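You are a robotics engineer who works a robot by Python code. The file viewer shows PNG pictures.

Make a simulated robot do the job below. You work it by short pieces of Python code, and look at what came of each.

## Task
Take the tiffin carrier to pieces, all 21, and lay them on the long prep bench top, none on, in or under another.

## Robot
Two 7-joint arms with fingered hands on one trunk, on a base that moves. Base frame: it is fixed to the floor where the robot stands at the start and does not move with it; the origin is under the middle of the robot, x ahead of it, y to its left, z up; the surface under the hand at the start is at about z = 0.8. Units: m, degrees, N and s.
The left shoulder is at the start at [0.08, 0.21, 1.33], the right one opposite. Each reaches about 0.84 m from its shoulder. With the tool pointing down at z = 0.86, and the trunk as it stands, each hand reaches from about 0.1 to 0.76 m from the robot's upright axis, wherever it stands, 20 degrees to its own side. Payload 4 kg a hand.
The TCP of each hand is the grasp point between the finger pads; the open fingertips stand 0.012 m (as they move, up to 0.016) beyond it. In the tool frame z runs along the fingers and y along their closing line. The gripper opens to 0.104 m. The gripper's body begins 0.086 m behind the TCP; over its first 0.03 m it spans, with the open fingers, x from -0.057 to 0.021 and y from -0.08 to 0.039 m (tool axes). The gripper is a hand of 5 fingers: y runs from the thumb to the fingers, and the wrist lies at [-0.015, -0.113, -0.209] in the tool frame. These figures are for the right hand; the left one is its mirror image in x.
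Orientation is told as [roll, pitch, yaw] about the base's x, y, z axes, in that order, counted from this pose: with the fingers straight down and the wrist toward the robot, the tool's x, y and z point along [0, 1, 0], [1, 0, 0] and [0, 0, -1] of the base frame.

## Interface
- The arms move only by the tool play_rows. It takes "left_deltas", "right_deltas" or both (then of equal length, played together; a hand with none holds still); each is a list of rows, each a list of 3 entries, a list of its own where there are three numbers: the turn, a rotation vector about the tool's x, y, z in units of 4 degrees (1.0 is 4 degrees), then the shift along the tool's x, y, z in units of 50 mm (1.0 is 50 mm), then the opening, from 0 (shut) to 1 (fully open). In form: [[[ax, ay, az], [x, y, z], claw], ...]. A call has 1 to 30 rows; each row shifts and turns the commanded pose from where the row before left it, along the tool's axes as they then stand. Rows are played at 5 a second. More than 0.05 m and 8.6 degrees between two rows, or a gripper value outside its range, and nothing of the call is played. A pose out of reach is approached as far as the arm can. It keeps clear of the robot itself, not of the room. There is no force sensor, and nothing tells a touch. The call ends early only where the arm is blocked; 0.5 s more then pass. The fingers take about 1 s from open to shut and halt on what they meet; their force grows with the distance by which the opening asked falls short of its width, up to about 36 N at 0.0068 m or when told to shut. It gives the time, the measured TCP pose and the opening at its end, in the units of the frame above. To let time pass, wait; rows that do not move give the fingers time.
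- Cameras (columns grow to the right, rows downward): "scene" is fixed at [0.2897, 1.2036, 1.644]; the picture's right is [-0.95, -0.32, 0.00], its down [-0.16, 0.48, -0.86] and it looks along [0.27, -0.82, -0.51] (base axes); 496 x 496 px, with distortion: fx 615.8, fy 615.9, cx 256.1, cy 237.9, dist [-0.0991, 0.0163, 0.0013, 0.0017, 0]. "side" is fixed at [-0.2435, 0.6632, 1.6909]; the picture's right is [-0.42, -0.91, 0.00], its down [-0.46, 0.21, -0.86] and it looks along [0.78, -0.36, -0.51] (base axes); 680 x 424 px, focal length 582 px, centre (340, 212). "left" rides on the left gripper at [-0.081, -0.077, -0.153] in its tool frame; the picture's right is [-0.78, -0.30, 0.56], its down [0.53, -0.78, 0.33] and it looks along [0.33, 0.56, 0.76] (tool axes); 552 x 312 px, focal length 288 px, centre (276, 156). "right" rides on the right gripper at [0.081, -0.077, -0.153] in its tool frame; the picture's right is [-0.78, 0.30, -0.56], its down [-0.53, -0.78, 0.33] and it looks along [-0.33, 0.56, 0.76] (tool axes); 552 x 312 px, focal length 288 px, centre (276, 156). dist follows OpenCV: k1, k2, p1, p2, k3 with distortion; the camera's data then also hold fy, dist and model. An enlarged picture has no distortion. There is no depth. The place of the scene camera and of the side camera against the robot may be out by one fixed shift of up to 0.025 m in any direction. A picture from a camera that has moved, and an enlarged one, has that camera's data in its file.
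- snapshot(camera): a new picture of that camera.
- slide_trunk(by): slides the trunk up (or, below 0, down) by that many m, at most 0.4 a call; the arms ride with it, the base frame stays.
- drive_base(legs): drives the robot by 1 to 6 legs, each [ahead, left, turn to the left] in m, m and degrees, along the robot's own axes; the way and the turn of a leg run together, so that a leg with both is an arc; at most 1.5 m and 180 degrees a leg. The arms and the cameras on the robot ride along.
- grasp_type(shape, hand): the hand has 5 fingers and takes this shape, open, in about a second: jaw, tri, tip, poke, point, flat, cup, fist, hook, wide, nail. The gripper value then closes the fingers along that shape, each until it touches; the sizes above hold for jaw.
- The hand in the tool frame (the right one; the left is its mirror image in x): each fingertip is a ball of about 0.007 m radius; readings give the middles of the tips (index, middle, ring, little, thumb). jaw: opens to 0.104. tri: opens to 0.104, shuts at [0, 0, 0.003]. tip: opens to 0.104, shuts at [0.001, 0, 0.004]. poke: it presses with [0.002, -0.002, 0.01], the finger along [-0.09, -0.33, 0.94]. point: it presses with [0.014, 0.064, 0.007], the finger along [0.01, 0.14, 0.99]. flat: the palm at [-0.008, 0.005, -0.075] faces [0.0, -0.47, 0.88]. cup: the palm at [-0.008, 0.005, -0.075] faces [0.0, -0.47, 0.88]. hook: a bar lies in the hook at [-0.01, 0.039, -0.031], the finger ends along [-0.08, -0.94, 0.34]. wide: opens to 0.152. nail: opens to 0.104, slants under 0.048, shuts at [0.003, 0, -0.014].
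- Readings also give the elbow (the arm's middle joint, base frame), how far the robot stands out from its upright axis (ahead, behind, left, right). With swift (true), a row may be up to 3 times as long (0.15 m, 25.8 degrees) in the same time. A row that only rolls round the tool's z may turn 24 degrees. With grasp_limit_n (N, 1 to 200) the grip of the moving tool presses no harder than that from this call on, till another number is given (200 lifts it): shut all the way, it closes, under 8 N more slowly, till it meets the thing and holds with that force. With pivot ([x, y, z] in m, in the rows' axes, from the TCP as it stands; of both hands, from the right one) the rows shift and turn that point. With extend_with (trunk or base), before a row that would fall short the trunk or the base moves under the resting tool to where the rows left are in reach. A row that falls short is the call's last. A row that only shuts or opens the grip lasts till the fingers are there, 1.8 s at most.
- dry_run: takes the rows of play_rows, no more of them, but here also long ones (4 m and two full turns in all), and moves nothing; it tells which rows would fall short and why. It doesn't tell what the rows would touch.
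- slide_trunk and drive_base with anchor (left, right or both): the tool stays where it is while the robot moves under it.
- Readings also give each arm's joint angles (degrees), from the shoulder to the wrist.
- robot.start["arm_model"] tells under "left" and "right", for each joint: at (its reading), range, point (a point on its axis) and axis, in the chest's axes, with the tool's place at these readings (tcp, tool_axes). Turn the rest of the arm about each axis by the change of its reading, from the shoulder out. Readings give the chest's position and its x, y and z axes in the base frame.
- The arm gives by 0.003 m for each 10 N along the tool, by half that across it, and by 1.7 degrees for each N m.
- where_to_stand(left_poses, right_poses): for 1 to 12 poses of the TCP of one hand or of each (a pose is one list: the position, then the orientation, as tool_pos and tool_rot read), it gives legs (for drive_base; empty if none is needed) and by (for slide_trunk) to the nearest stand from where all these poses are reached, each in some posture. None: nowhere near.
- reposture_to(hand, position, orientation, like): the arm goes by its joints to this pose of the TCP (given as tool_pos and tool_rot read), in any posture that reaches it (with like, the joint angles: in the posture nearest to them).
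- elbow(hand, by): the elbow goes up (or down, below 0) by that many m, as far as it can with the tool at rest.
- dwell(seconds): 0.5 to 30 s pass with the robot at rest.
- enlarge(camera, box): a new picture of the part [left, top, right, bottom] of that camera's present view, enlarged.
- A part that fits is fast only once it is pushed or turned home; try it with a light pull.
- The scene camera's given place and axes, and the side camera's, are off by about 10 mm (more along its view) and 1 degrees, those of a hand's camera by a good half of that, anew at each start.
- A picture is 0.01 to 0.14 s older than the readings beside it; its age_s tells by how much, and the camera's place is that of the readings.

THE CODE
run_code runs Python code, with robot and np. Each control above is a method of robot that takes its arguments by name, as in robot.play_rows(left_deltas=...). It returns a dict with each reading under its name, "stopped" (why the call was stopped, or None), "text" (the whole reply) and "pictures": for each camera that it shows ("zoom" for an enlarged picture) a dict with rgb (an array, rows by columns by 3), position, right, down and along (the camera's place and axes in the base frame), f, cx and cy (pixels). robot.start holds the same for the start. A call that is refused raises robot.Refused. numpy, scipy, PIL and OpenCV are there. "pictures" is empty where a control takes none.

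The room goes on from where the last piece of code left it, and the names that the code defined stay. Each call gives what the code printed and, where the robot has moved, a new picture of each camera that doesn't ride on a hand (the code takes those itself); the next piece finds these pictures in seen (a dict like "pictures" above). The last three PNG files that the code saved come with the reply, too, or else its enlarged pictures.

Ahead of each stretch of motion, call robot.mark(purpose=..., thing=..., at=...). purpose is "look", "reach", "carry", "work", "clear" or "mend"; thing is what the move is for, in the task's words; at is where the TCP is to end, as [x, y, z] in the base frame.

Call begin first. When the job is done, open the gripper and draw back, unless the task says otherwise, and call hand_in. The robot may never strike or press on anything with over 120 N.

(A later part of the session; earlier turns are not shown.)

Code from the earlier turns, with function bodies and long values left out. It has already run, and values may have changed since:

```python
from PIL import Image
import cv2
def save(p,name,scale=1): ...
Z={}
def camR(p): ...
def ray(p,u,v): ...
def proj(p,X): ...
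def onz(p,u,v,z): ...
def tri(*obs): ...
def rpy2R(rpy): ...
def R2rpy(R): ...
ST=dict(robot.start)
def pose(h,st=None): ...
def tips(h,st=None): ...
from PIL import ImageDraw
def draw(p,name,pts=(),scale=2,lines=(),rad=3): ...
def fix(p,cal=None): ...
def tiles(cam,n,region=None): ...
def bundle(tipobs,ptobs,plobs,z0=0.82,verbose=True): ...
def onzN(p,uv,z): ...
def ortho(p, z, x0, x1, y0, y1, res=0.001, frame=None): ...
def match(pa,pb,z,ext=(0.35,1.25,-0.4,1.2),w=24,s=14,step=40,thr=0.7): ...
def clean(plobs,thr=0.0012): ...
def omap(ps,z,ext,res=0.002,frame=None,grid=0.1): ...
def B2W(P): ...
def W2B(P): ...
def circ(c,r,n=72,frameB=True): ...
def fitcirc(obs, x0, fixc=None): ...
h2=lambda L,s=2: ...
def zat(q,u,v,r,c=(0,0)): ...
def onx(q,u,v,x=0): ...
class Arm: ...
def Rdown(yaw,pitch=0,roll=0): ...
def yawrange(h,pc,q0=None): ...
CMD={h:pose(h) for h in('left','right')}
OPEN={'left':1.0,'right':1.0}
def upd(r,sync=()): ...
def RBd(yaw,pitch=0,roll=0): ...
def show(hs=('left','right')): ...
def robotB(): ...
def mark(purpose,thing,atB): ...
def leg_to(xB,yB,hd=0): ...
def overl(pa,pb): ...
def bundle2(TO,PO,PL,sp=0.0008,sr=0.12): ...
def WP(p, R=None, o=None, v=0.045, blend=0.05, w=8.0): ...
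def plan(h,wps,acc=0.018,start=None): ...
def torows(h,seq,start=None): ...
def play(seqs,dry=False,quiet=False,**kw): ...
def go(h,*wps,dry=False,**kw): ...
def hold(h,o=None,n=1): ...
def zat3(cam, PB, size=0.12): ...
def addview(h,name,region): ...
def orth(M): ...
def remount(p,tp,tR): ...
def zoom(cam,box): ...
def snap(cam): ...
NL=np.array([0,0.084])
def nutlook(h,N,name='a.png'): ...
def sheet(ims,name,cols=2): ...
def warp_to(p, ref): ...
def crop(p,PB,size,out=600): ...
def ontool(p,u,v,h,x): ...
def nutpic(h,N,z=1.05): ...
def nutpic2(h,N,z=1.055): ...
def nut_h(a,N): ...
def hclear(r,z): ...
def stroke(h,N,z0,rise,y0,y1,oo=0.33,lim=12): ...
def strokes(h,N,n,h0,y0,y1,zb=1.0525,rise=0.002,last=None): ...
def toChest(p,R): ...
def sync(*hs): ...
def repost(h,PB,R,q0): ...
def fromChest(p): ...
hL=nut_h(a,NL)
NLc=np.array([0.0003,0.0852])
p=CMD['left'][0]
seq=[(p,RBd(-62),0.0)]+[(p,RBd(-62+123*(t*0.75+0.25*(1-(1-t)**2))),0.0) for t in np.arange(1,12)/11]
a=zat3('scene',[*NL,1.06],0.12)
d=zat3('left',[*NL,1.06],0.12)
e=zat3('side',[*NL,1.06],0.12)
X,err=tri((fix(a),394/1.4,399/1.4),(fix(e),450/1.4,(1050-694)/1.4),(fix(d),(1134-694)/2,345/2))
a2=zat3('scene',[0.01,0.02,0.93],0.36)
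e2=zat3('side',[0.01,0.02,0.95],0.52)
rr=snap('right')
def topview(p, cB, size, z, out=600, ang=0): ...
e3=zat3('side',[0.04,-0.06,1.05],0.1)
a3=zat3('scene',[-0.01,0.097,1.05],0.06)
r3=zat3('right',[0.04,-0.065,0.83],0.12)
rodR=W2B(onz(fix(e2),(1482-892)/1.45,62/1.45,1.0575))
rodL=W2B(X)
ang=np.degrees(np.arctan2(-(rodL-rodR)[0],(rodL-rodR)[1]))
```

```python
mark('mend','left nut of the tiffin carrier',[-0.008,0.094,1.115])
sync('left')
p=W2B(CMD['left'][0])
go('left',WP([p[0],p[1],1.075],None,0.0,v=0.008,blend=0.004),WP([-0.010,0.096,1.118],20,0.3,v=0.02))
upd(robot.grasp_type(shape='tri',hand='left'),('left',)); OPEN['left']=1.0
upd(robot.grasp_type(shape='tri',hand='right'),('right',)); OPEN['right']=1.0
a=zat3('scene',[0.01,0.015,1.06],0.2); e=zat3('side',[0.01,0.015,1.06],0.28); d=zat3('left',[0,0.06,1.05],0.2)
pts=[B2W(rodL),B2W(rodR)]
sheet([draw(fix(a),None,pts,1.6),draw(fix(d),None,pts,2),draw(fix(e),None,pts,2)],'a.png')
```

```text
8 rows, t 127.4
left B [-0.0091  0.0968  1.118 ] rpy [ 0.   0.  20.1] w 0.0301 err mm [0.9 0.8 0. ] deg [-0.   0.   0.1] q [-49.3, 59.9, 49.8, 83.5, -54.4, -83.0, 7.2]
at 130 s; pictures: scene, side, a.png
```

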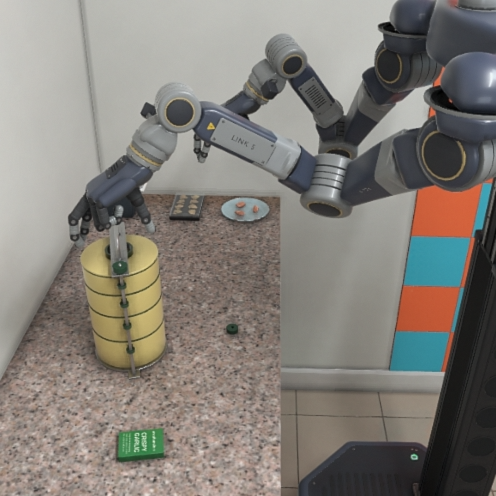

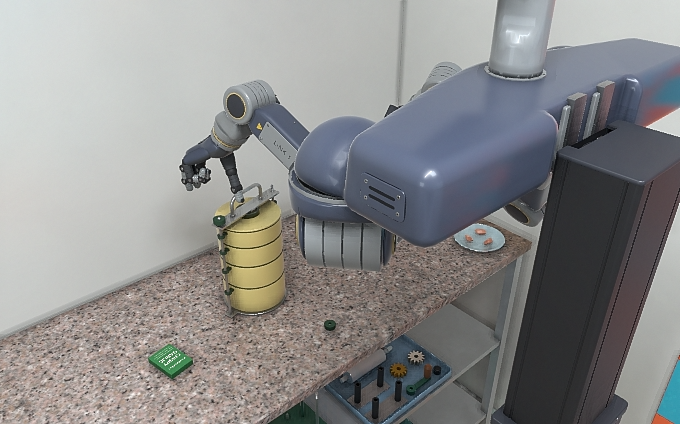

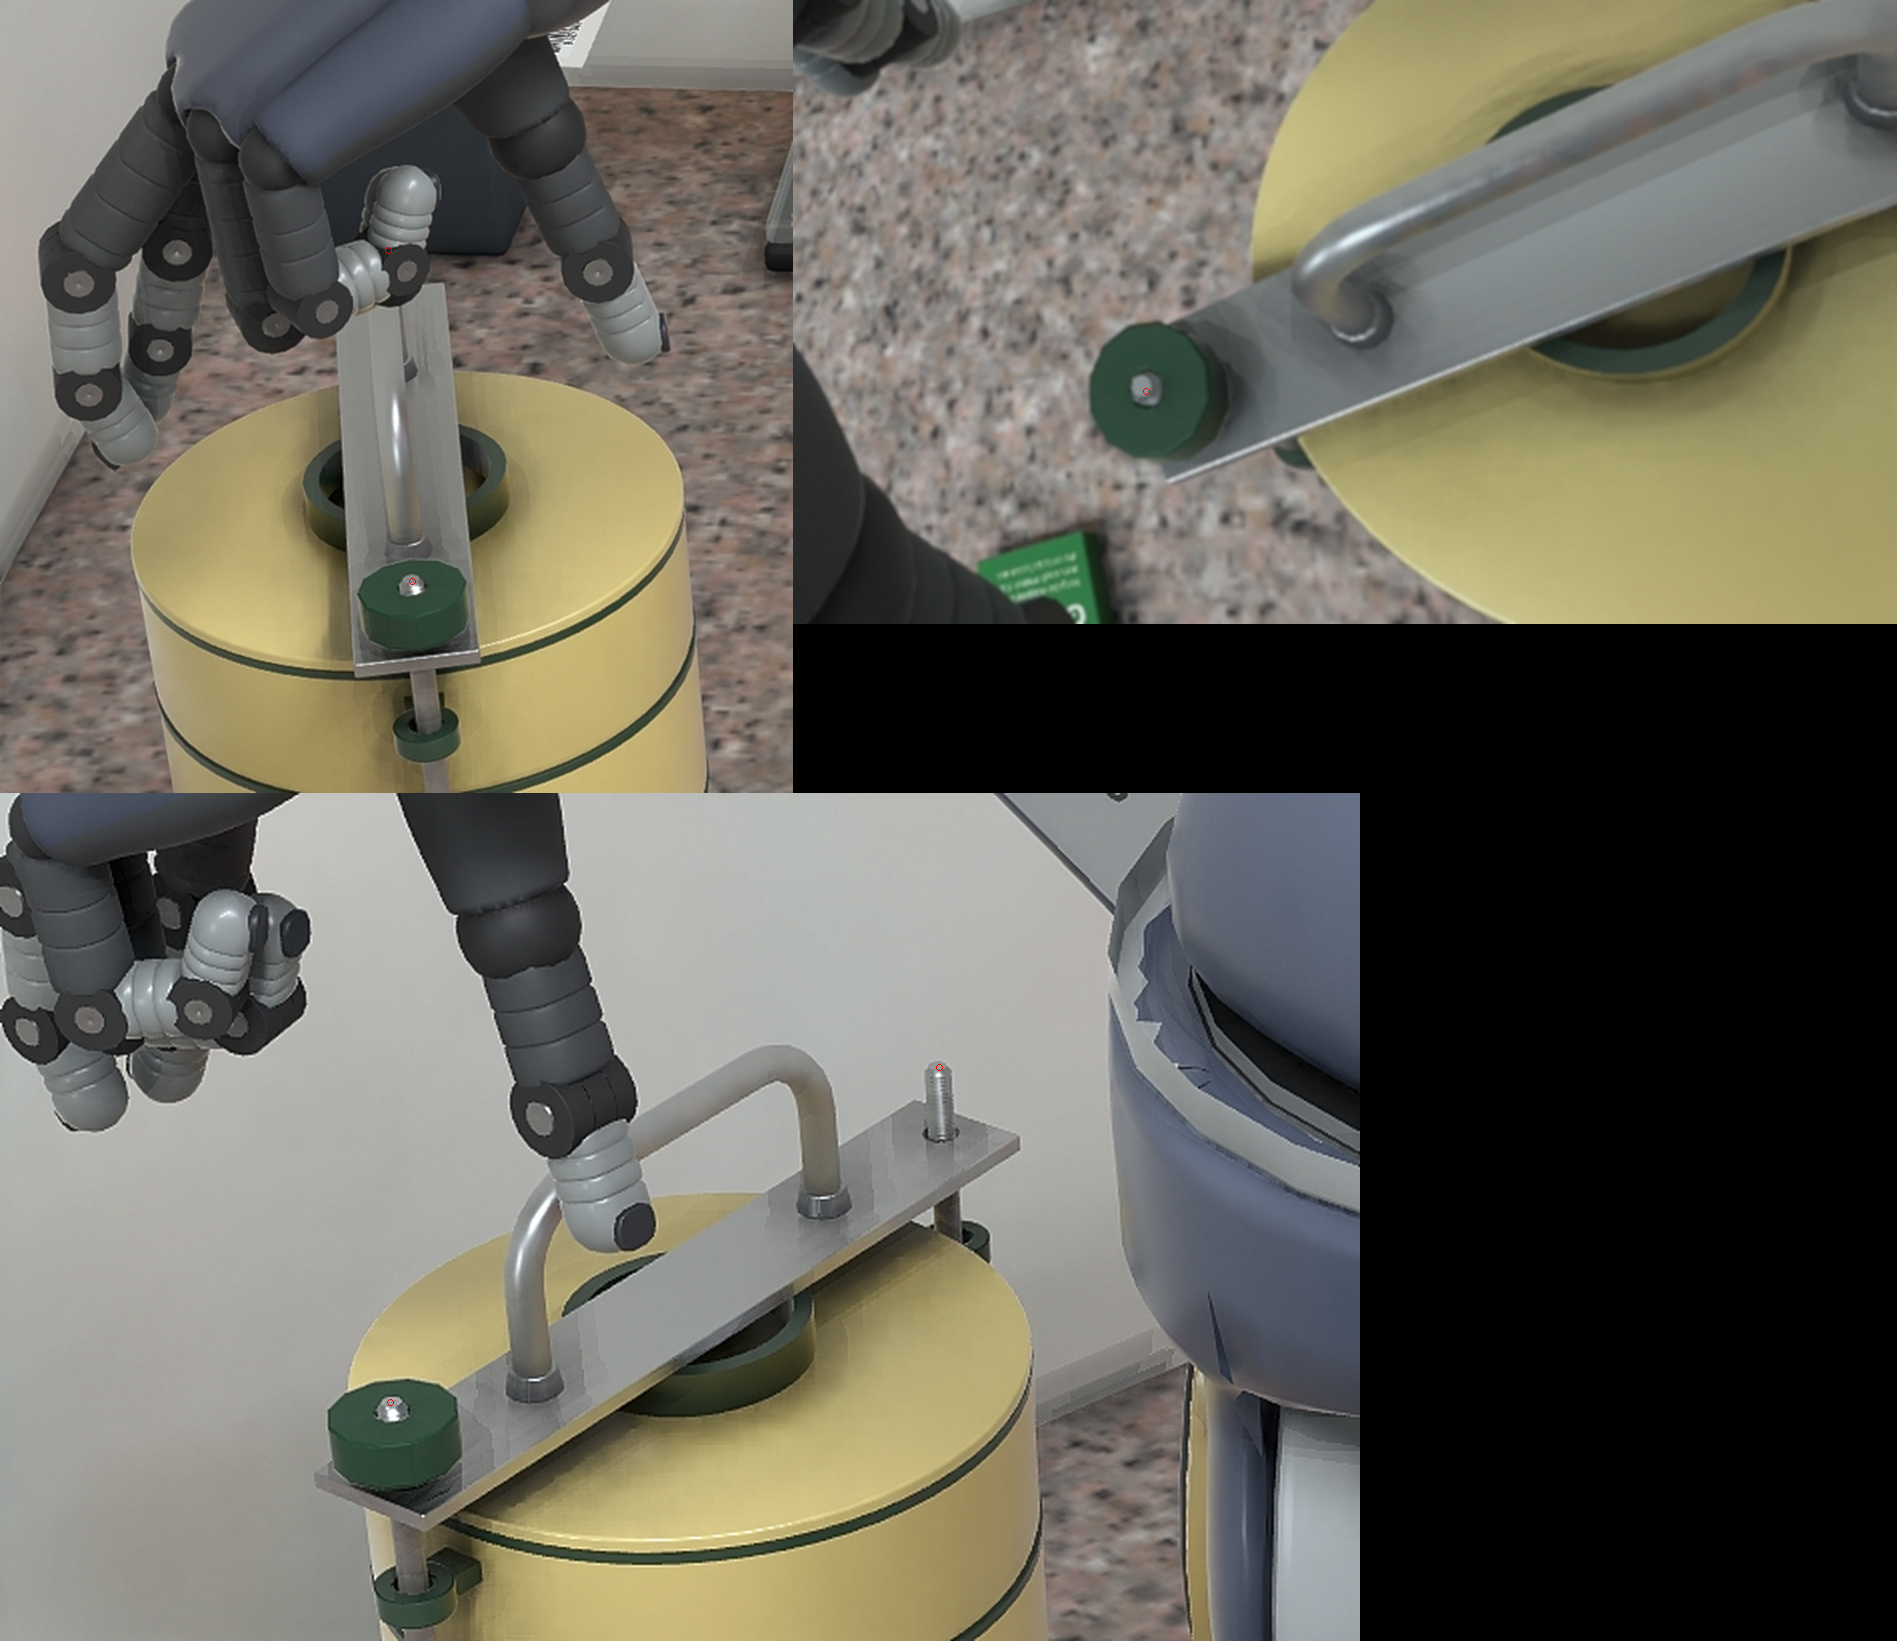

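```python
print(W2B(tri((fix(a),412/1.6,579/1.6),(fix(e),390/2,(1401-793)/2),(fix(d),(1143-793)/2,387/2))[0]))
NLc=np.array([-0.0112,0.0965]); NRc=np.array([0.0318,-0.0661]); ANG=14.8
robot.mark(purpose='reach',thing='right rod of the tiffin carrier, to steady it',at=[float(v) for v in B2W([*NRc,1.053])])
sl=plan('left',[WP([*NLc,1.098],-33,0.38,blend=0.01),WP([*NLc,1.075],-33,0.37,v=0.015)])
sr=plan('right',[WP([0.0,-0.11,1.125],45,0.3,blend=0.04),WP([*NRc,1.105],62,0.24,blend=0.01),WP([*NRc,1.078],62,0.24,v=0.015)])
rr=play({'left':sl,'right':sr},dry=True)
if 'every row' in rr['text']:
    play({'left':sl,'right':sr})
    d=zat3('left',[*NLc,1.06],0.12); f=zat3('right',[*NRc,1.06],0.12)
    sheet([draw(fix(d),None,[B2W([*NLc,1.0575])]+list(tips('left')),1.7),draw(fix(f),None,[B2W([*NRc,1.0575])]+list(tips('right')),1.7)],'a.png')
```

```text
[-0.011   0.097   1.0584]
11 rows; every row is in reach
left fingertips at the last pose, as now bent (base frame): [[0.826, 0.437, 1.07], [0.835, 0.452, 1.07], [0.776, 0.486, 1.13], [0.778, 0.497, 1.136], [0.719, 0.476, 1.072]]
right fingertips at the last pose, as now bent (base frame): [[0.867, 0.373, 1.074], [0.885, 0.374, 1.074], [0.887, 0.306, 1.133], [0.899, 0.303, 1.14], [0.853, 0.26, 1.077]]
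11 rows, t 133.3
left B [-0.0114  0.098   1.0734] rpy [  0.1  -0.2 -32.9] w 0.0373 err mm [-0.2  1.5 -1.6] deg [-0.  -0.2  0.1] q [-37.6, 55.7, 54.7, 82.7, -16.6, -91.2, -50.7]
right B [ 0.0317 -0.0639  1.0781] rpy [-0.4  0.1 62. ] w 0.0254 err mm [-0.1  2.2  0.1] deg [-0.3 -0.3 -0. ] q [15.5, 66.0, -48.3, 55.2, 67.1, -75.7, -37.9]
at 133 s; pictures: scene, side, a.png
```

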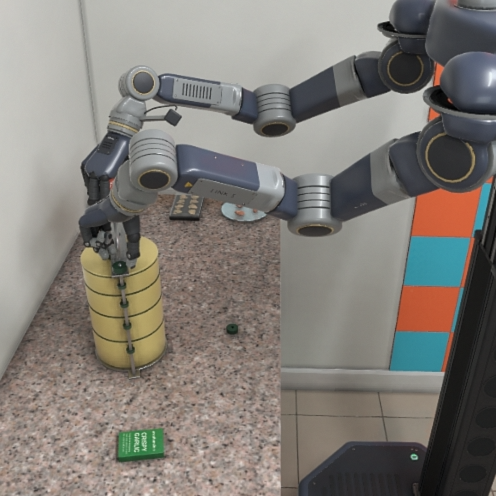

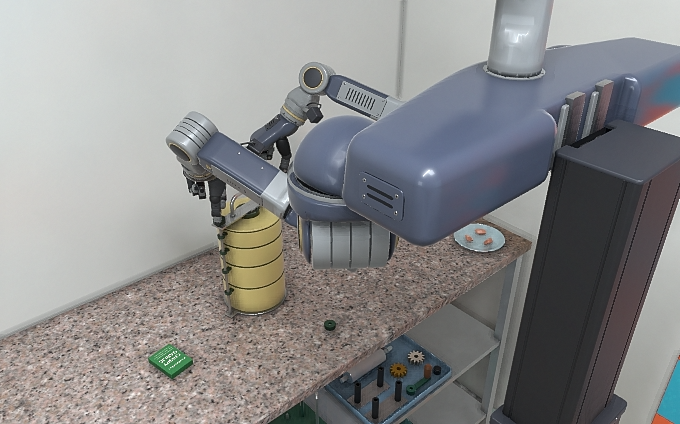

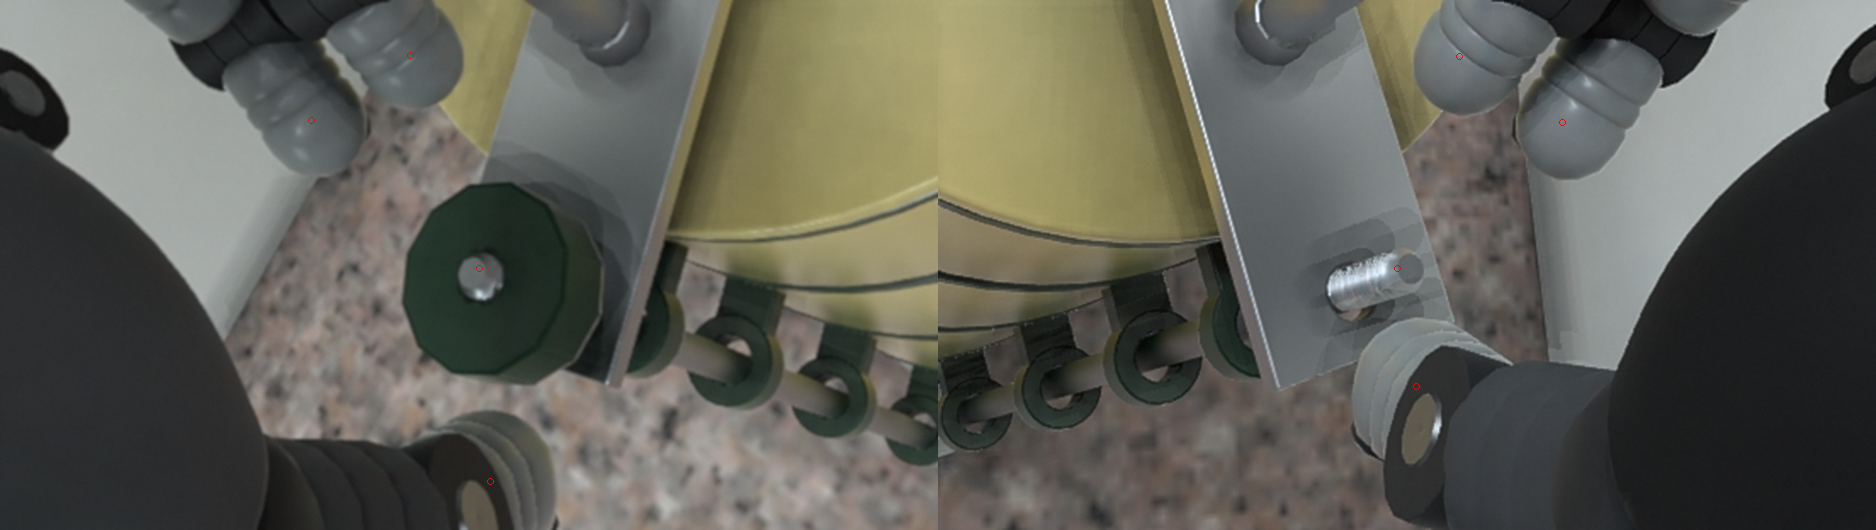

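```python
nl=W2B(onz(fix(d),473/1.7,275/1.7,1.0582)); nr=W2B(onz(fix(f),(1408-938)/1.7,268/1.7,1.0582)); print(nl,nr)
NLc=(NLc+nl[:2])/2; NRc=(NRc+2*nr[:2])/3
sync('left','right')
play({'left':plan('left',[WP([*NLc,1.0535],-33,0.36,v=0.01)]),'right':plan('right',[WP([*NRc,1.0535],62,0.2,v=0.01)])})
play({'right':hold('right',0.0)},grasp_limit_n=8); print(ST['right_fingertips'])
mark('work','left nut of the tiffin carrier',[*NLc,1.054])
p=CMD['left'][0]
play({'left':[(p,RBd(-33),0.0)]+[(p,RBd(-33+40*k/6),0.0) for k in range(1,7)]},grasp_limit_n=20); print(ST['left_fingertips'])
d2=zat3('left',[*NLc,1.055],0.09); f2=zat3('right',[*NRc,1.055],0.09)
sheet([draw(fix(d2),None,[B2W([*NLc,1.0582])]+list(tips('left')),1.7),draw(fix(f2),None,[B2W([*NRc,1.0582])]+list(tips('right')),1.7),topview(d,NLc,0.04,1.0557,470,ANG),topview(d2,NLc,0.04,1.0557,470,ANG)],'a.png')
```

```text
[-0.0112  0.0975  1.0582] [ 0.033  -0.0662  1.0582]
3 rows, t 134.4
left B [-0.0117  0.097   1.0541] rpy [ -0.   -0.1 -32.9] w 0.0358 err mm [-0.5 -0.   0.6] deg [-0.1 -0.1  0. ] q [-38.8, 54.0, 57.1, 81.9, -16.1, -88.3, -51.6]
right B [ 0.0337 -0.0661  1.0531] rpy [ 0.4 -0.1 62. ] w 0.0229 err mm [ 1.1  0.1 -0.4] deg [ 0.3  0.3 -0. ] q [15.7, 64.3, -49.7, 53.0, 68.3, -73.0, -40.1]
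1 rows, t 135.9
right B [ 0.0334 -0.0664  1.0532] rpy [ 0.4 -0.1 62. ] w 0.0001 err mm [ 0.8 -0.2 -0.3] deg [ 0.3  0.3 -0. ] q [15.8, 64.3, -49.7, 53.1, 68.3, -73.0, -40.1]
[[0.0081, 0.0028, 0.0042], [-0.0087, 0.0022, 0.0027], [-0.0251, -0.0078, -0.0564], [-0.036, -0.0079, -0.0631], [0.0001, -0.0087, 0.0017]]
7 rows, t 139.5
left B [-0.0117  0.0969  1.054 ] rpy [-0.3  0.1  6.9] w 0.0157 err mm [-0.5 -0.1  0.5] deg [-0.3  0.1 -0.1] q [-51.3, 52.7, 58.1, 85.9, -41.8, -75.2, -7.3]
[[-0.0098, 0.0143, 0.0036], [0.009, 0.015, 0.0032], [0.0249, -0.0037, -0.0655], [0.0373, -0.0057, -0.0696], [-0.0048, -0.0148, 0.0021]]
at 140 s; pictures: scene, side, a.png
```

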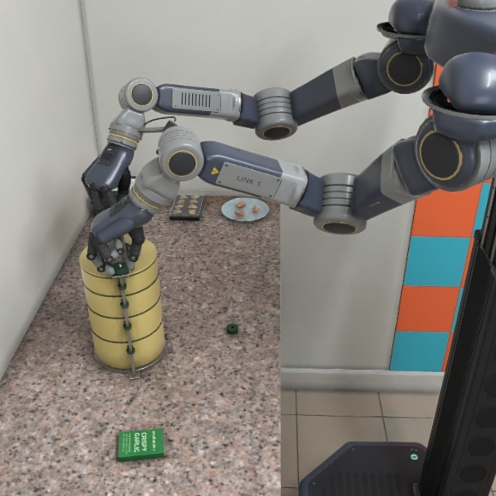

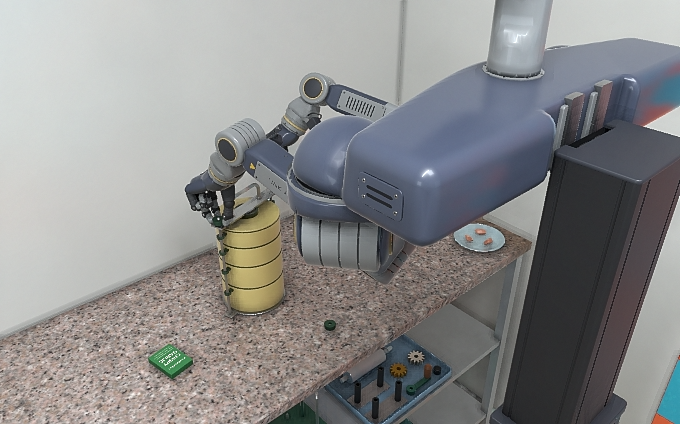

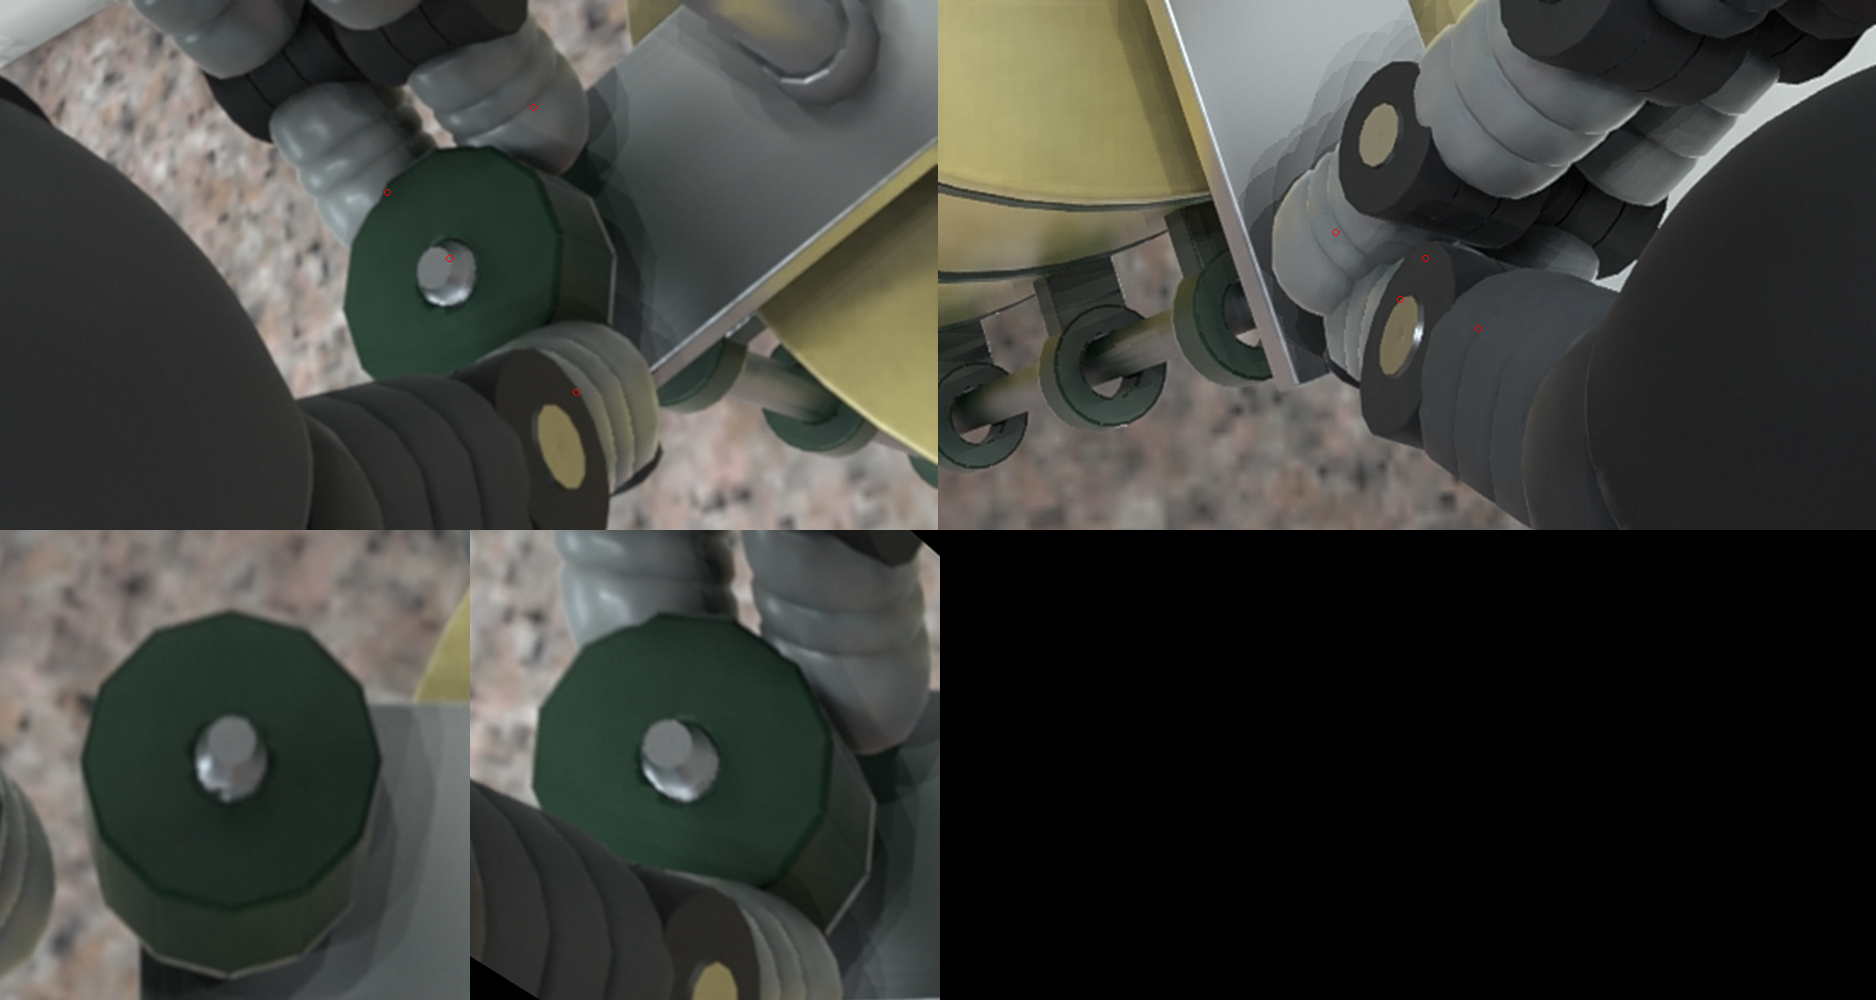

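```python
play({'left':[(p,RBd(7+66*k/7),0.0) for k in range(1,8)]},grasp_limit_n=14); print(ST['left_fingertips'])
def nutL():
    d=zat3('left',[*NLc,1.056],0.05); a=zat3('scene',[*NLc,1.055],0.05)
    return a,d,[draw(crop(a,[*NLc,1.052],0.04,470),None,[],1),topview(d,NLc,0.04,1.0557,470,ANG)]
a1,d1,ims=nutL()
print(nut_h(a1,NLc),nut_h(a,NLc))
if ST['left_grip_width']>0.012:
    stroke('left',NLc,1.0535,0.0005,-33,73,oo=0.36,lim=14); print(ST['left_fingertips'])
    a1,d1,i2=nutL(); ims+=i2; print(nut_h(a1,NLc))
sheet(ims,'a.png',4)
```

```text
7 rows, t 141.4
left B [-0.012   0.0965  1.0553] rpy [ 0.2 -0.3 73.3] w 0.0151 err mm [-0.8 -0.5  1.8] deg [0.3 0.1 0.4] q [-47.3, 64.6, 52.9, 55.8, -83.9, -92.4, 73.3]
[[-0.0089, 0.0139, 0.0039], [0.0087, 0.0165, 0.0042], [0.0249, -0.0037, -0.0655], [0.0373, -0.0057, -0.0696], [-0.0009, -0.0152, 0.003]]
-0.0 -14.537675606641123
20 rows, t 147.9
left B [-0.0108  0.0995  1.0558] rpy [-0.1 -0.4 73.4] w 0.0112 err mm [0.4 2.5 1.8] deg [ 0.4 -0.2  0.3] q [-47.6, 64.7, 53.8, 56.3, -84.7, -91.8, 73.3]
[[-0.0086, 0.0075, 0.0051], [0.0088, 0.0141, 0.0048], [0.0249, -0.0037, -0.0655], [0.0374, -0.0062, -0.0705], [0.0006, -0.019, 0.0018]]
-0.0
at 148 s; pictures: scene, side, a.png
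```

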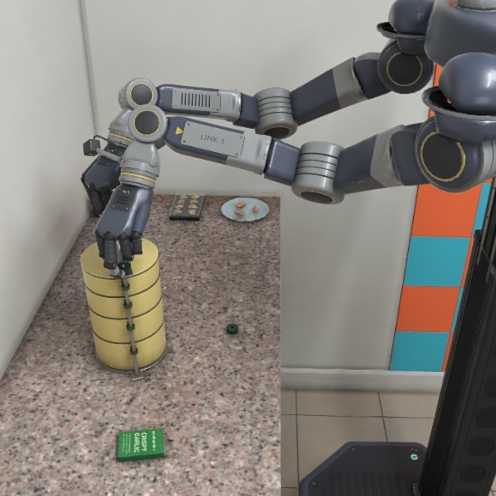

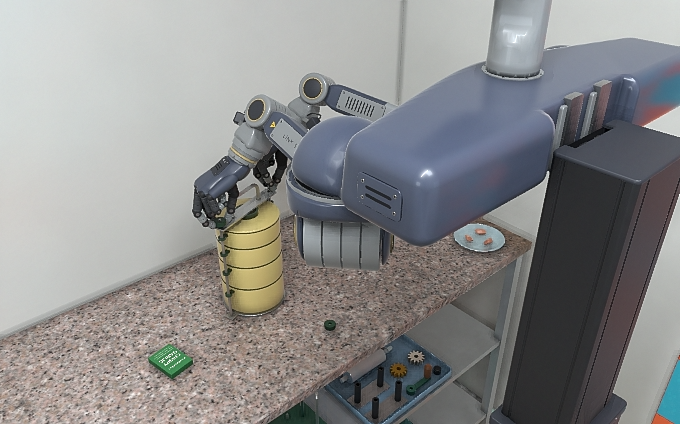

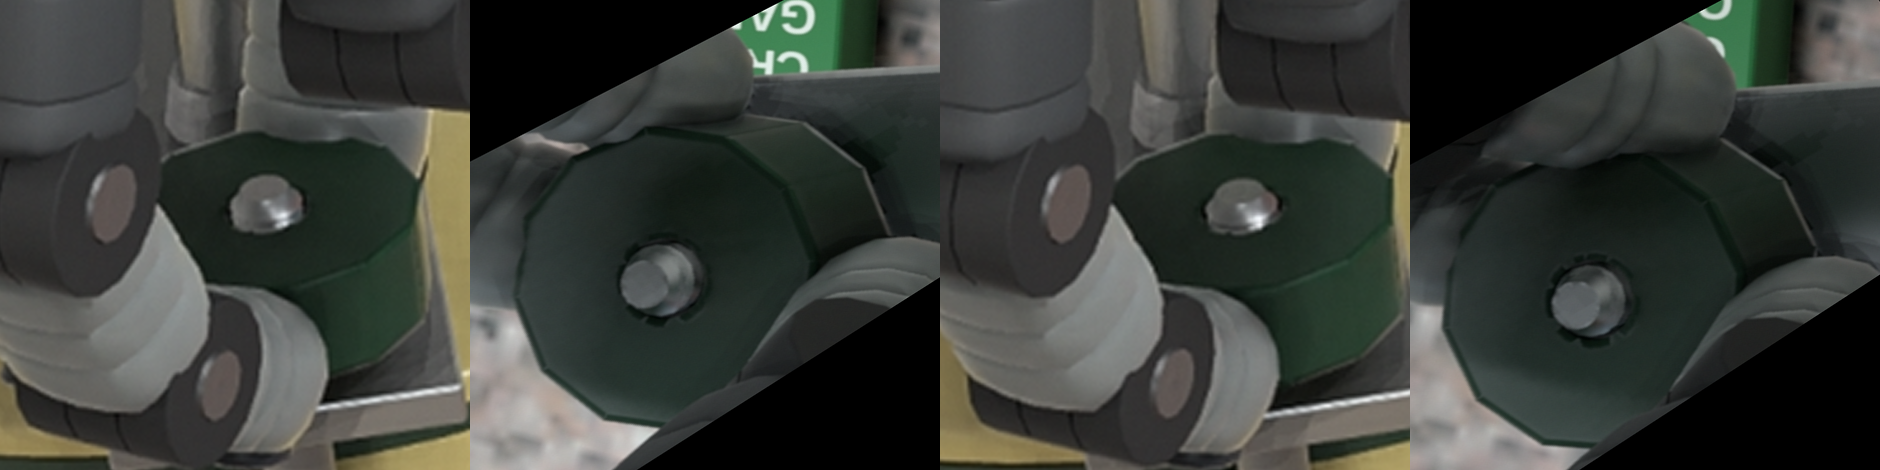

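```python
d4=zat3('left',[-0.017,0.0995,1.056],0.045); a4=zat3('scene',[-0.017,0.0995,1.055],0.05); e4=zat3('side',[-0.017,0.0995,1.055],0.08)
a5=zat3('scene',[0.01,0.02,0.93],0.36)
ims=[draw(crop(Z['sc_top'],[*NL,1.052],0.036,630),None,[],1),draw(crop(a,[*NLc,1.052],0.036,630),None,[],1),draw(crop(a4,[-0.017,0.0995,1.052],0.036,630),None,[],1),
 draw(crop(Z['sd_top'],[*NL,1.052],0.036,630),None,[],1),draw(crop(e4,[-0.017,0.0995,1.052],0.036,630),None,[],1),draw(crop(d4,[-0.017,0.0995,1.055],0.036,630),None,[],1)]
sheet(ims,'a.png',3)
sheet([draw(fix(a5),None,[],1.8),draw(fix(snap('right')),None,[],1.8)],'b.png')
```

```text
at 148 s; pictures: a.png, b.png
```

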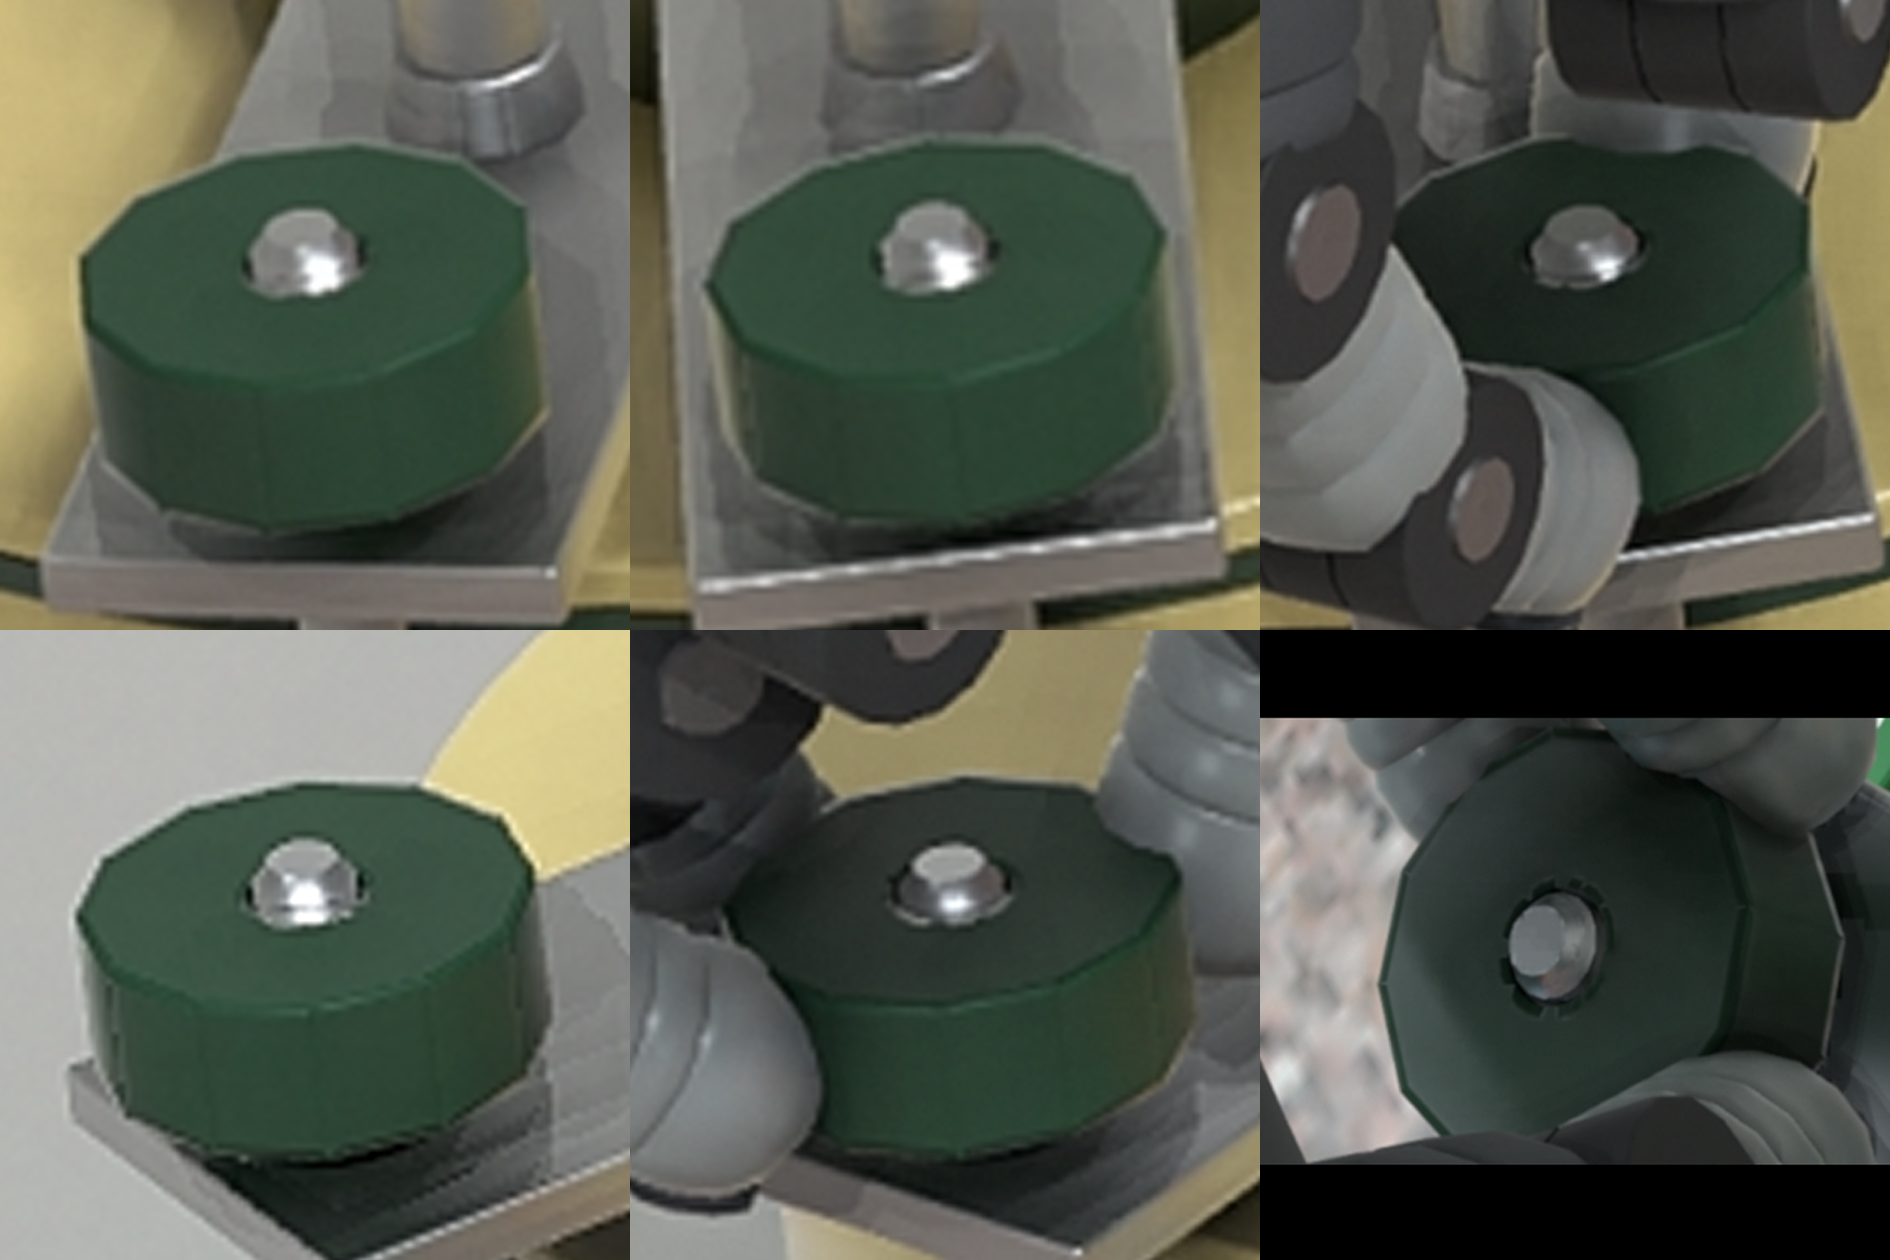

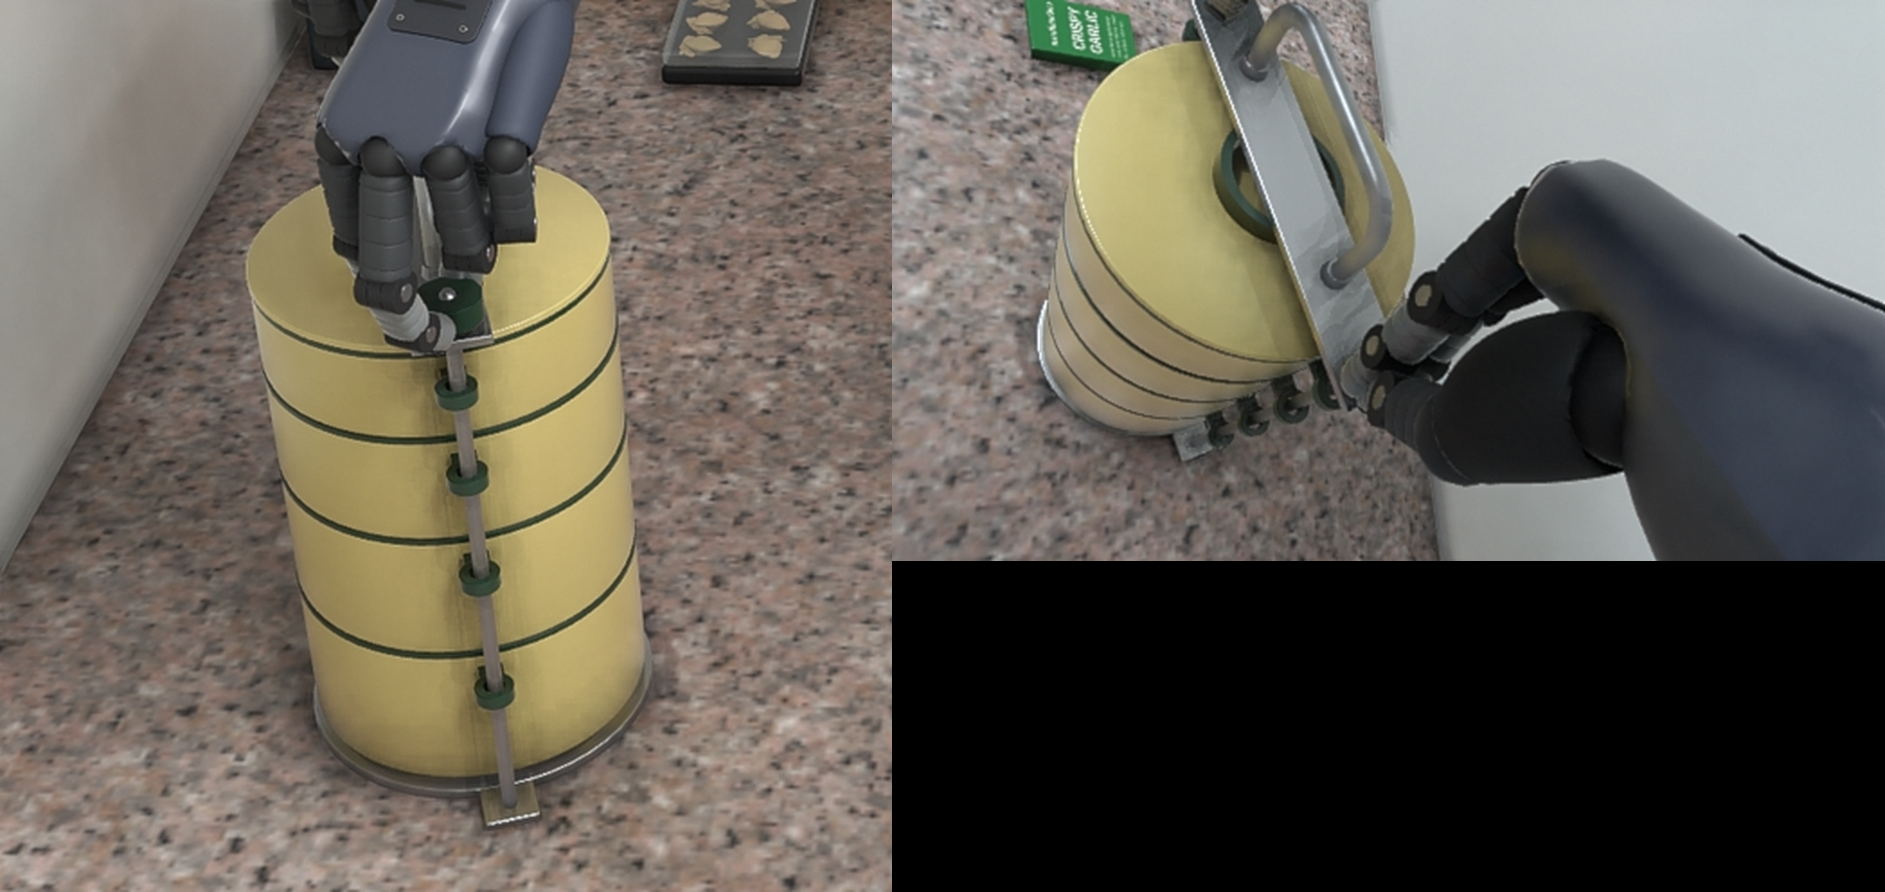

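```python
from scipy import ndimage as ndi
def hole(h,guess,z):
    d=zat3(h,[*guess,z],0.06); T=topview(d,guess,0.04,z,400); im=np.array(T).astype(float); im=cv2.GaussianBlur(im,(0,0),1.5)
    g=(im[...,1]-im[...,0])/(im.sum(2)+30)
    ed=np.hypot(ndi.sobel(im.mean(2),0),ndi.sobel(im.mean(2),1))
    # centre whose ring of 5..10 mm is all nut-green and smooth, with the hole's edge inside
    yy,xx=np.mgrid[-110:111,-110:111]; rr=np.hypot(xx,yy)
    ring=((rr>42)&(rr<100)).astype(float); ring/=ring.sum(); core=((rr<34)).astype(float); core/=core.sum()
    green=(g>0.045).astype(float); e=np.minimum(ed,40)/40
    sc=cv2.filter2D(green,-1,ring)+1.0*(cv2.filter2D(e,-1,core)-2*cv2.filter2D(e,-1,ring))
    sc[:110]=-9;sc[-110:]=-9;sc[:,:110]=-9;sc[:,-110:]=-9
    i,j=np.unravel_index(np.argmax(sc),sc.shape); c=np.array(guess)+np.array([200-i,200-j])*1e-4
    ImageDraw.Draw(T).ellipse([j-35,i-35,j+35,i+35],outline=(255,0,0))
    return c,T
c,T=hole('left',[-0.017,0.0995],1.0562); print(c)
print(W2B(tri((crop(a4,[-0.017,0.0995,1.052],0.036,630),1582-1260,222),(crop(e4,[-0.017,0.0995,1.052],0.036,630),950-630,860-630))[0]))
NLc=c; risen=0.55; turned=212; ims=[T]
def lstroke(rise=0.0004,lim=8,y0=-31,y1=74):
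    global NLc,risen,turned
    sync('left')
    stroke('left',NLc,1.0532+risen/1000,rise,y0,y1,oo=0.38,lim=lim); turned+=y1-y0; risen=turned/360
    c,T=hole('left',NLc,1.0557+risen/1000); e=zat3('side',[*c,1.055],0.08)
    print('turned',turned,'nut',c,'moved mm',np.round((c-NLc)*1000,1),ST['left_fingertips'][0],ST['left_fingertips'][1],ST['left_fingertips'][4])
    mv=np.linalg.norm(c-NLc); NLc=c
    return mv,[T,draw(crop(e,[*c,1.054],0.045,400),None,[],1)]
mv,i2=lstroke(); ims+=i2
sheet(ims,'a.png',4)
```

```text
[-0.0176  0.0999]
[-0.0179  0.099   1.058 ]
20 rows, t 154.4
left B [-0.0174  0.0976  1.0541] rpy [ 0.1  0.  73.5] w 0.0189 err mm [ 0.2 -2.3 -0. ] deg [ 0.   0.1 -0.4] q [-49.2, 65.0, 56.5, 57.6, -86.2, -91.1, 72.9]
turned 317 nut [-0.0235  0.1014] moved mm [-5.9  1.5] [-0.009, 0.012, 0.0035] [0.0077, 0.0188, 0.0038] [-0.0003, -0.015, 0.0026]
at 155 s; pictures: scene, side, a.png
```

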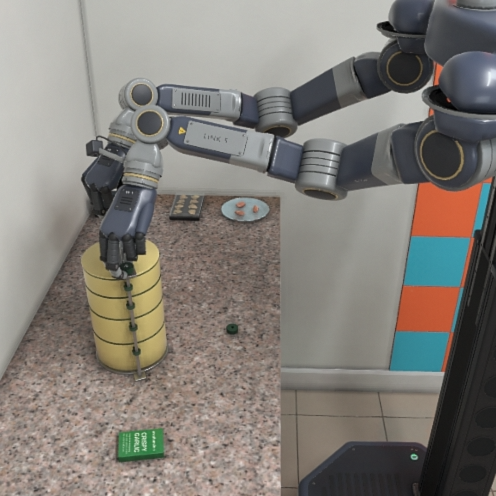

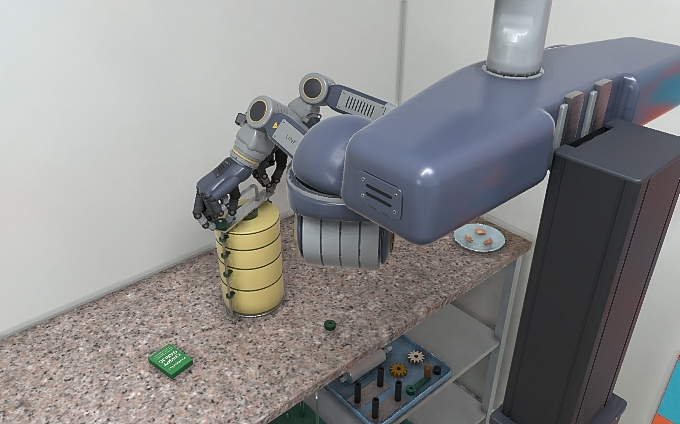

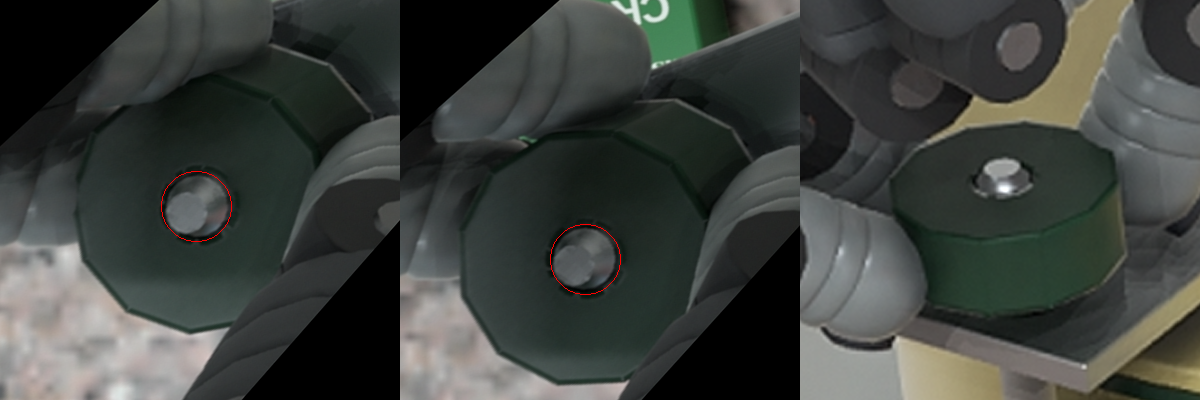

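```python
show()
a6=zat3('scene',[0.0,0.03,1.16],0.36); e6=zat3('side',[0.0,0.03,1.15],0.45); r6=zat3('right',[0.033,-0.062,0.83],0.14); r7=zat3('right',[0.0,0.05,1.06],0.14); a7=zat3('scene',[-0.02,0.1,0.81],0.06)
sheet([draw(fix(a6),None,[],1.7),draw(fix(e6),None,[],1.55),draw(fix(r6),None,[B2W([0.0318,-0.0661,0.8035])],1.3),draw(fix(r7),None,[],1.3),draw(fix(a7),None,[B2W([-0.0235,0.1014,0.8035])],0.85)],'a.png',2)
print(ST['right_fingertips'])
```

```text
left B [-0.0174  0.0976  1.0541] rpy [ 0.1  0.  73.5] w 0.0189 err mm [ 0.2 -2.3 -0. ] deg [ 0.   0.1 -0.4] q [-49.2, 65.0, 56.5, 57.6, -86.2, -91.1, 72.9]
right B [ 0.0324 -0.0653  1.0539] rpy [ 0.4 -0.1 62. ] w 0.0001 err mm [-0.3  0.9  0.4] deg [ 0.3  0.3 -0. ] q [15.8, 64.3, -49.7, 53.3, 68.2, -73.1, -40.0]
[[0.0086, 0.0011, 0.0032], [-0.0085, 0.0014, 0.0031], [-0.0249, -0.0052, -0.0637], [-0.0353, -0.0056, -0.0692], [0.0001, -0.0014, 0.0021]]
at 155 s; pictures: a.png
```

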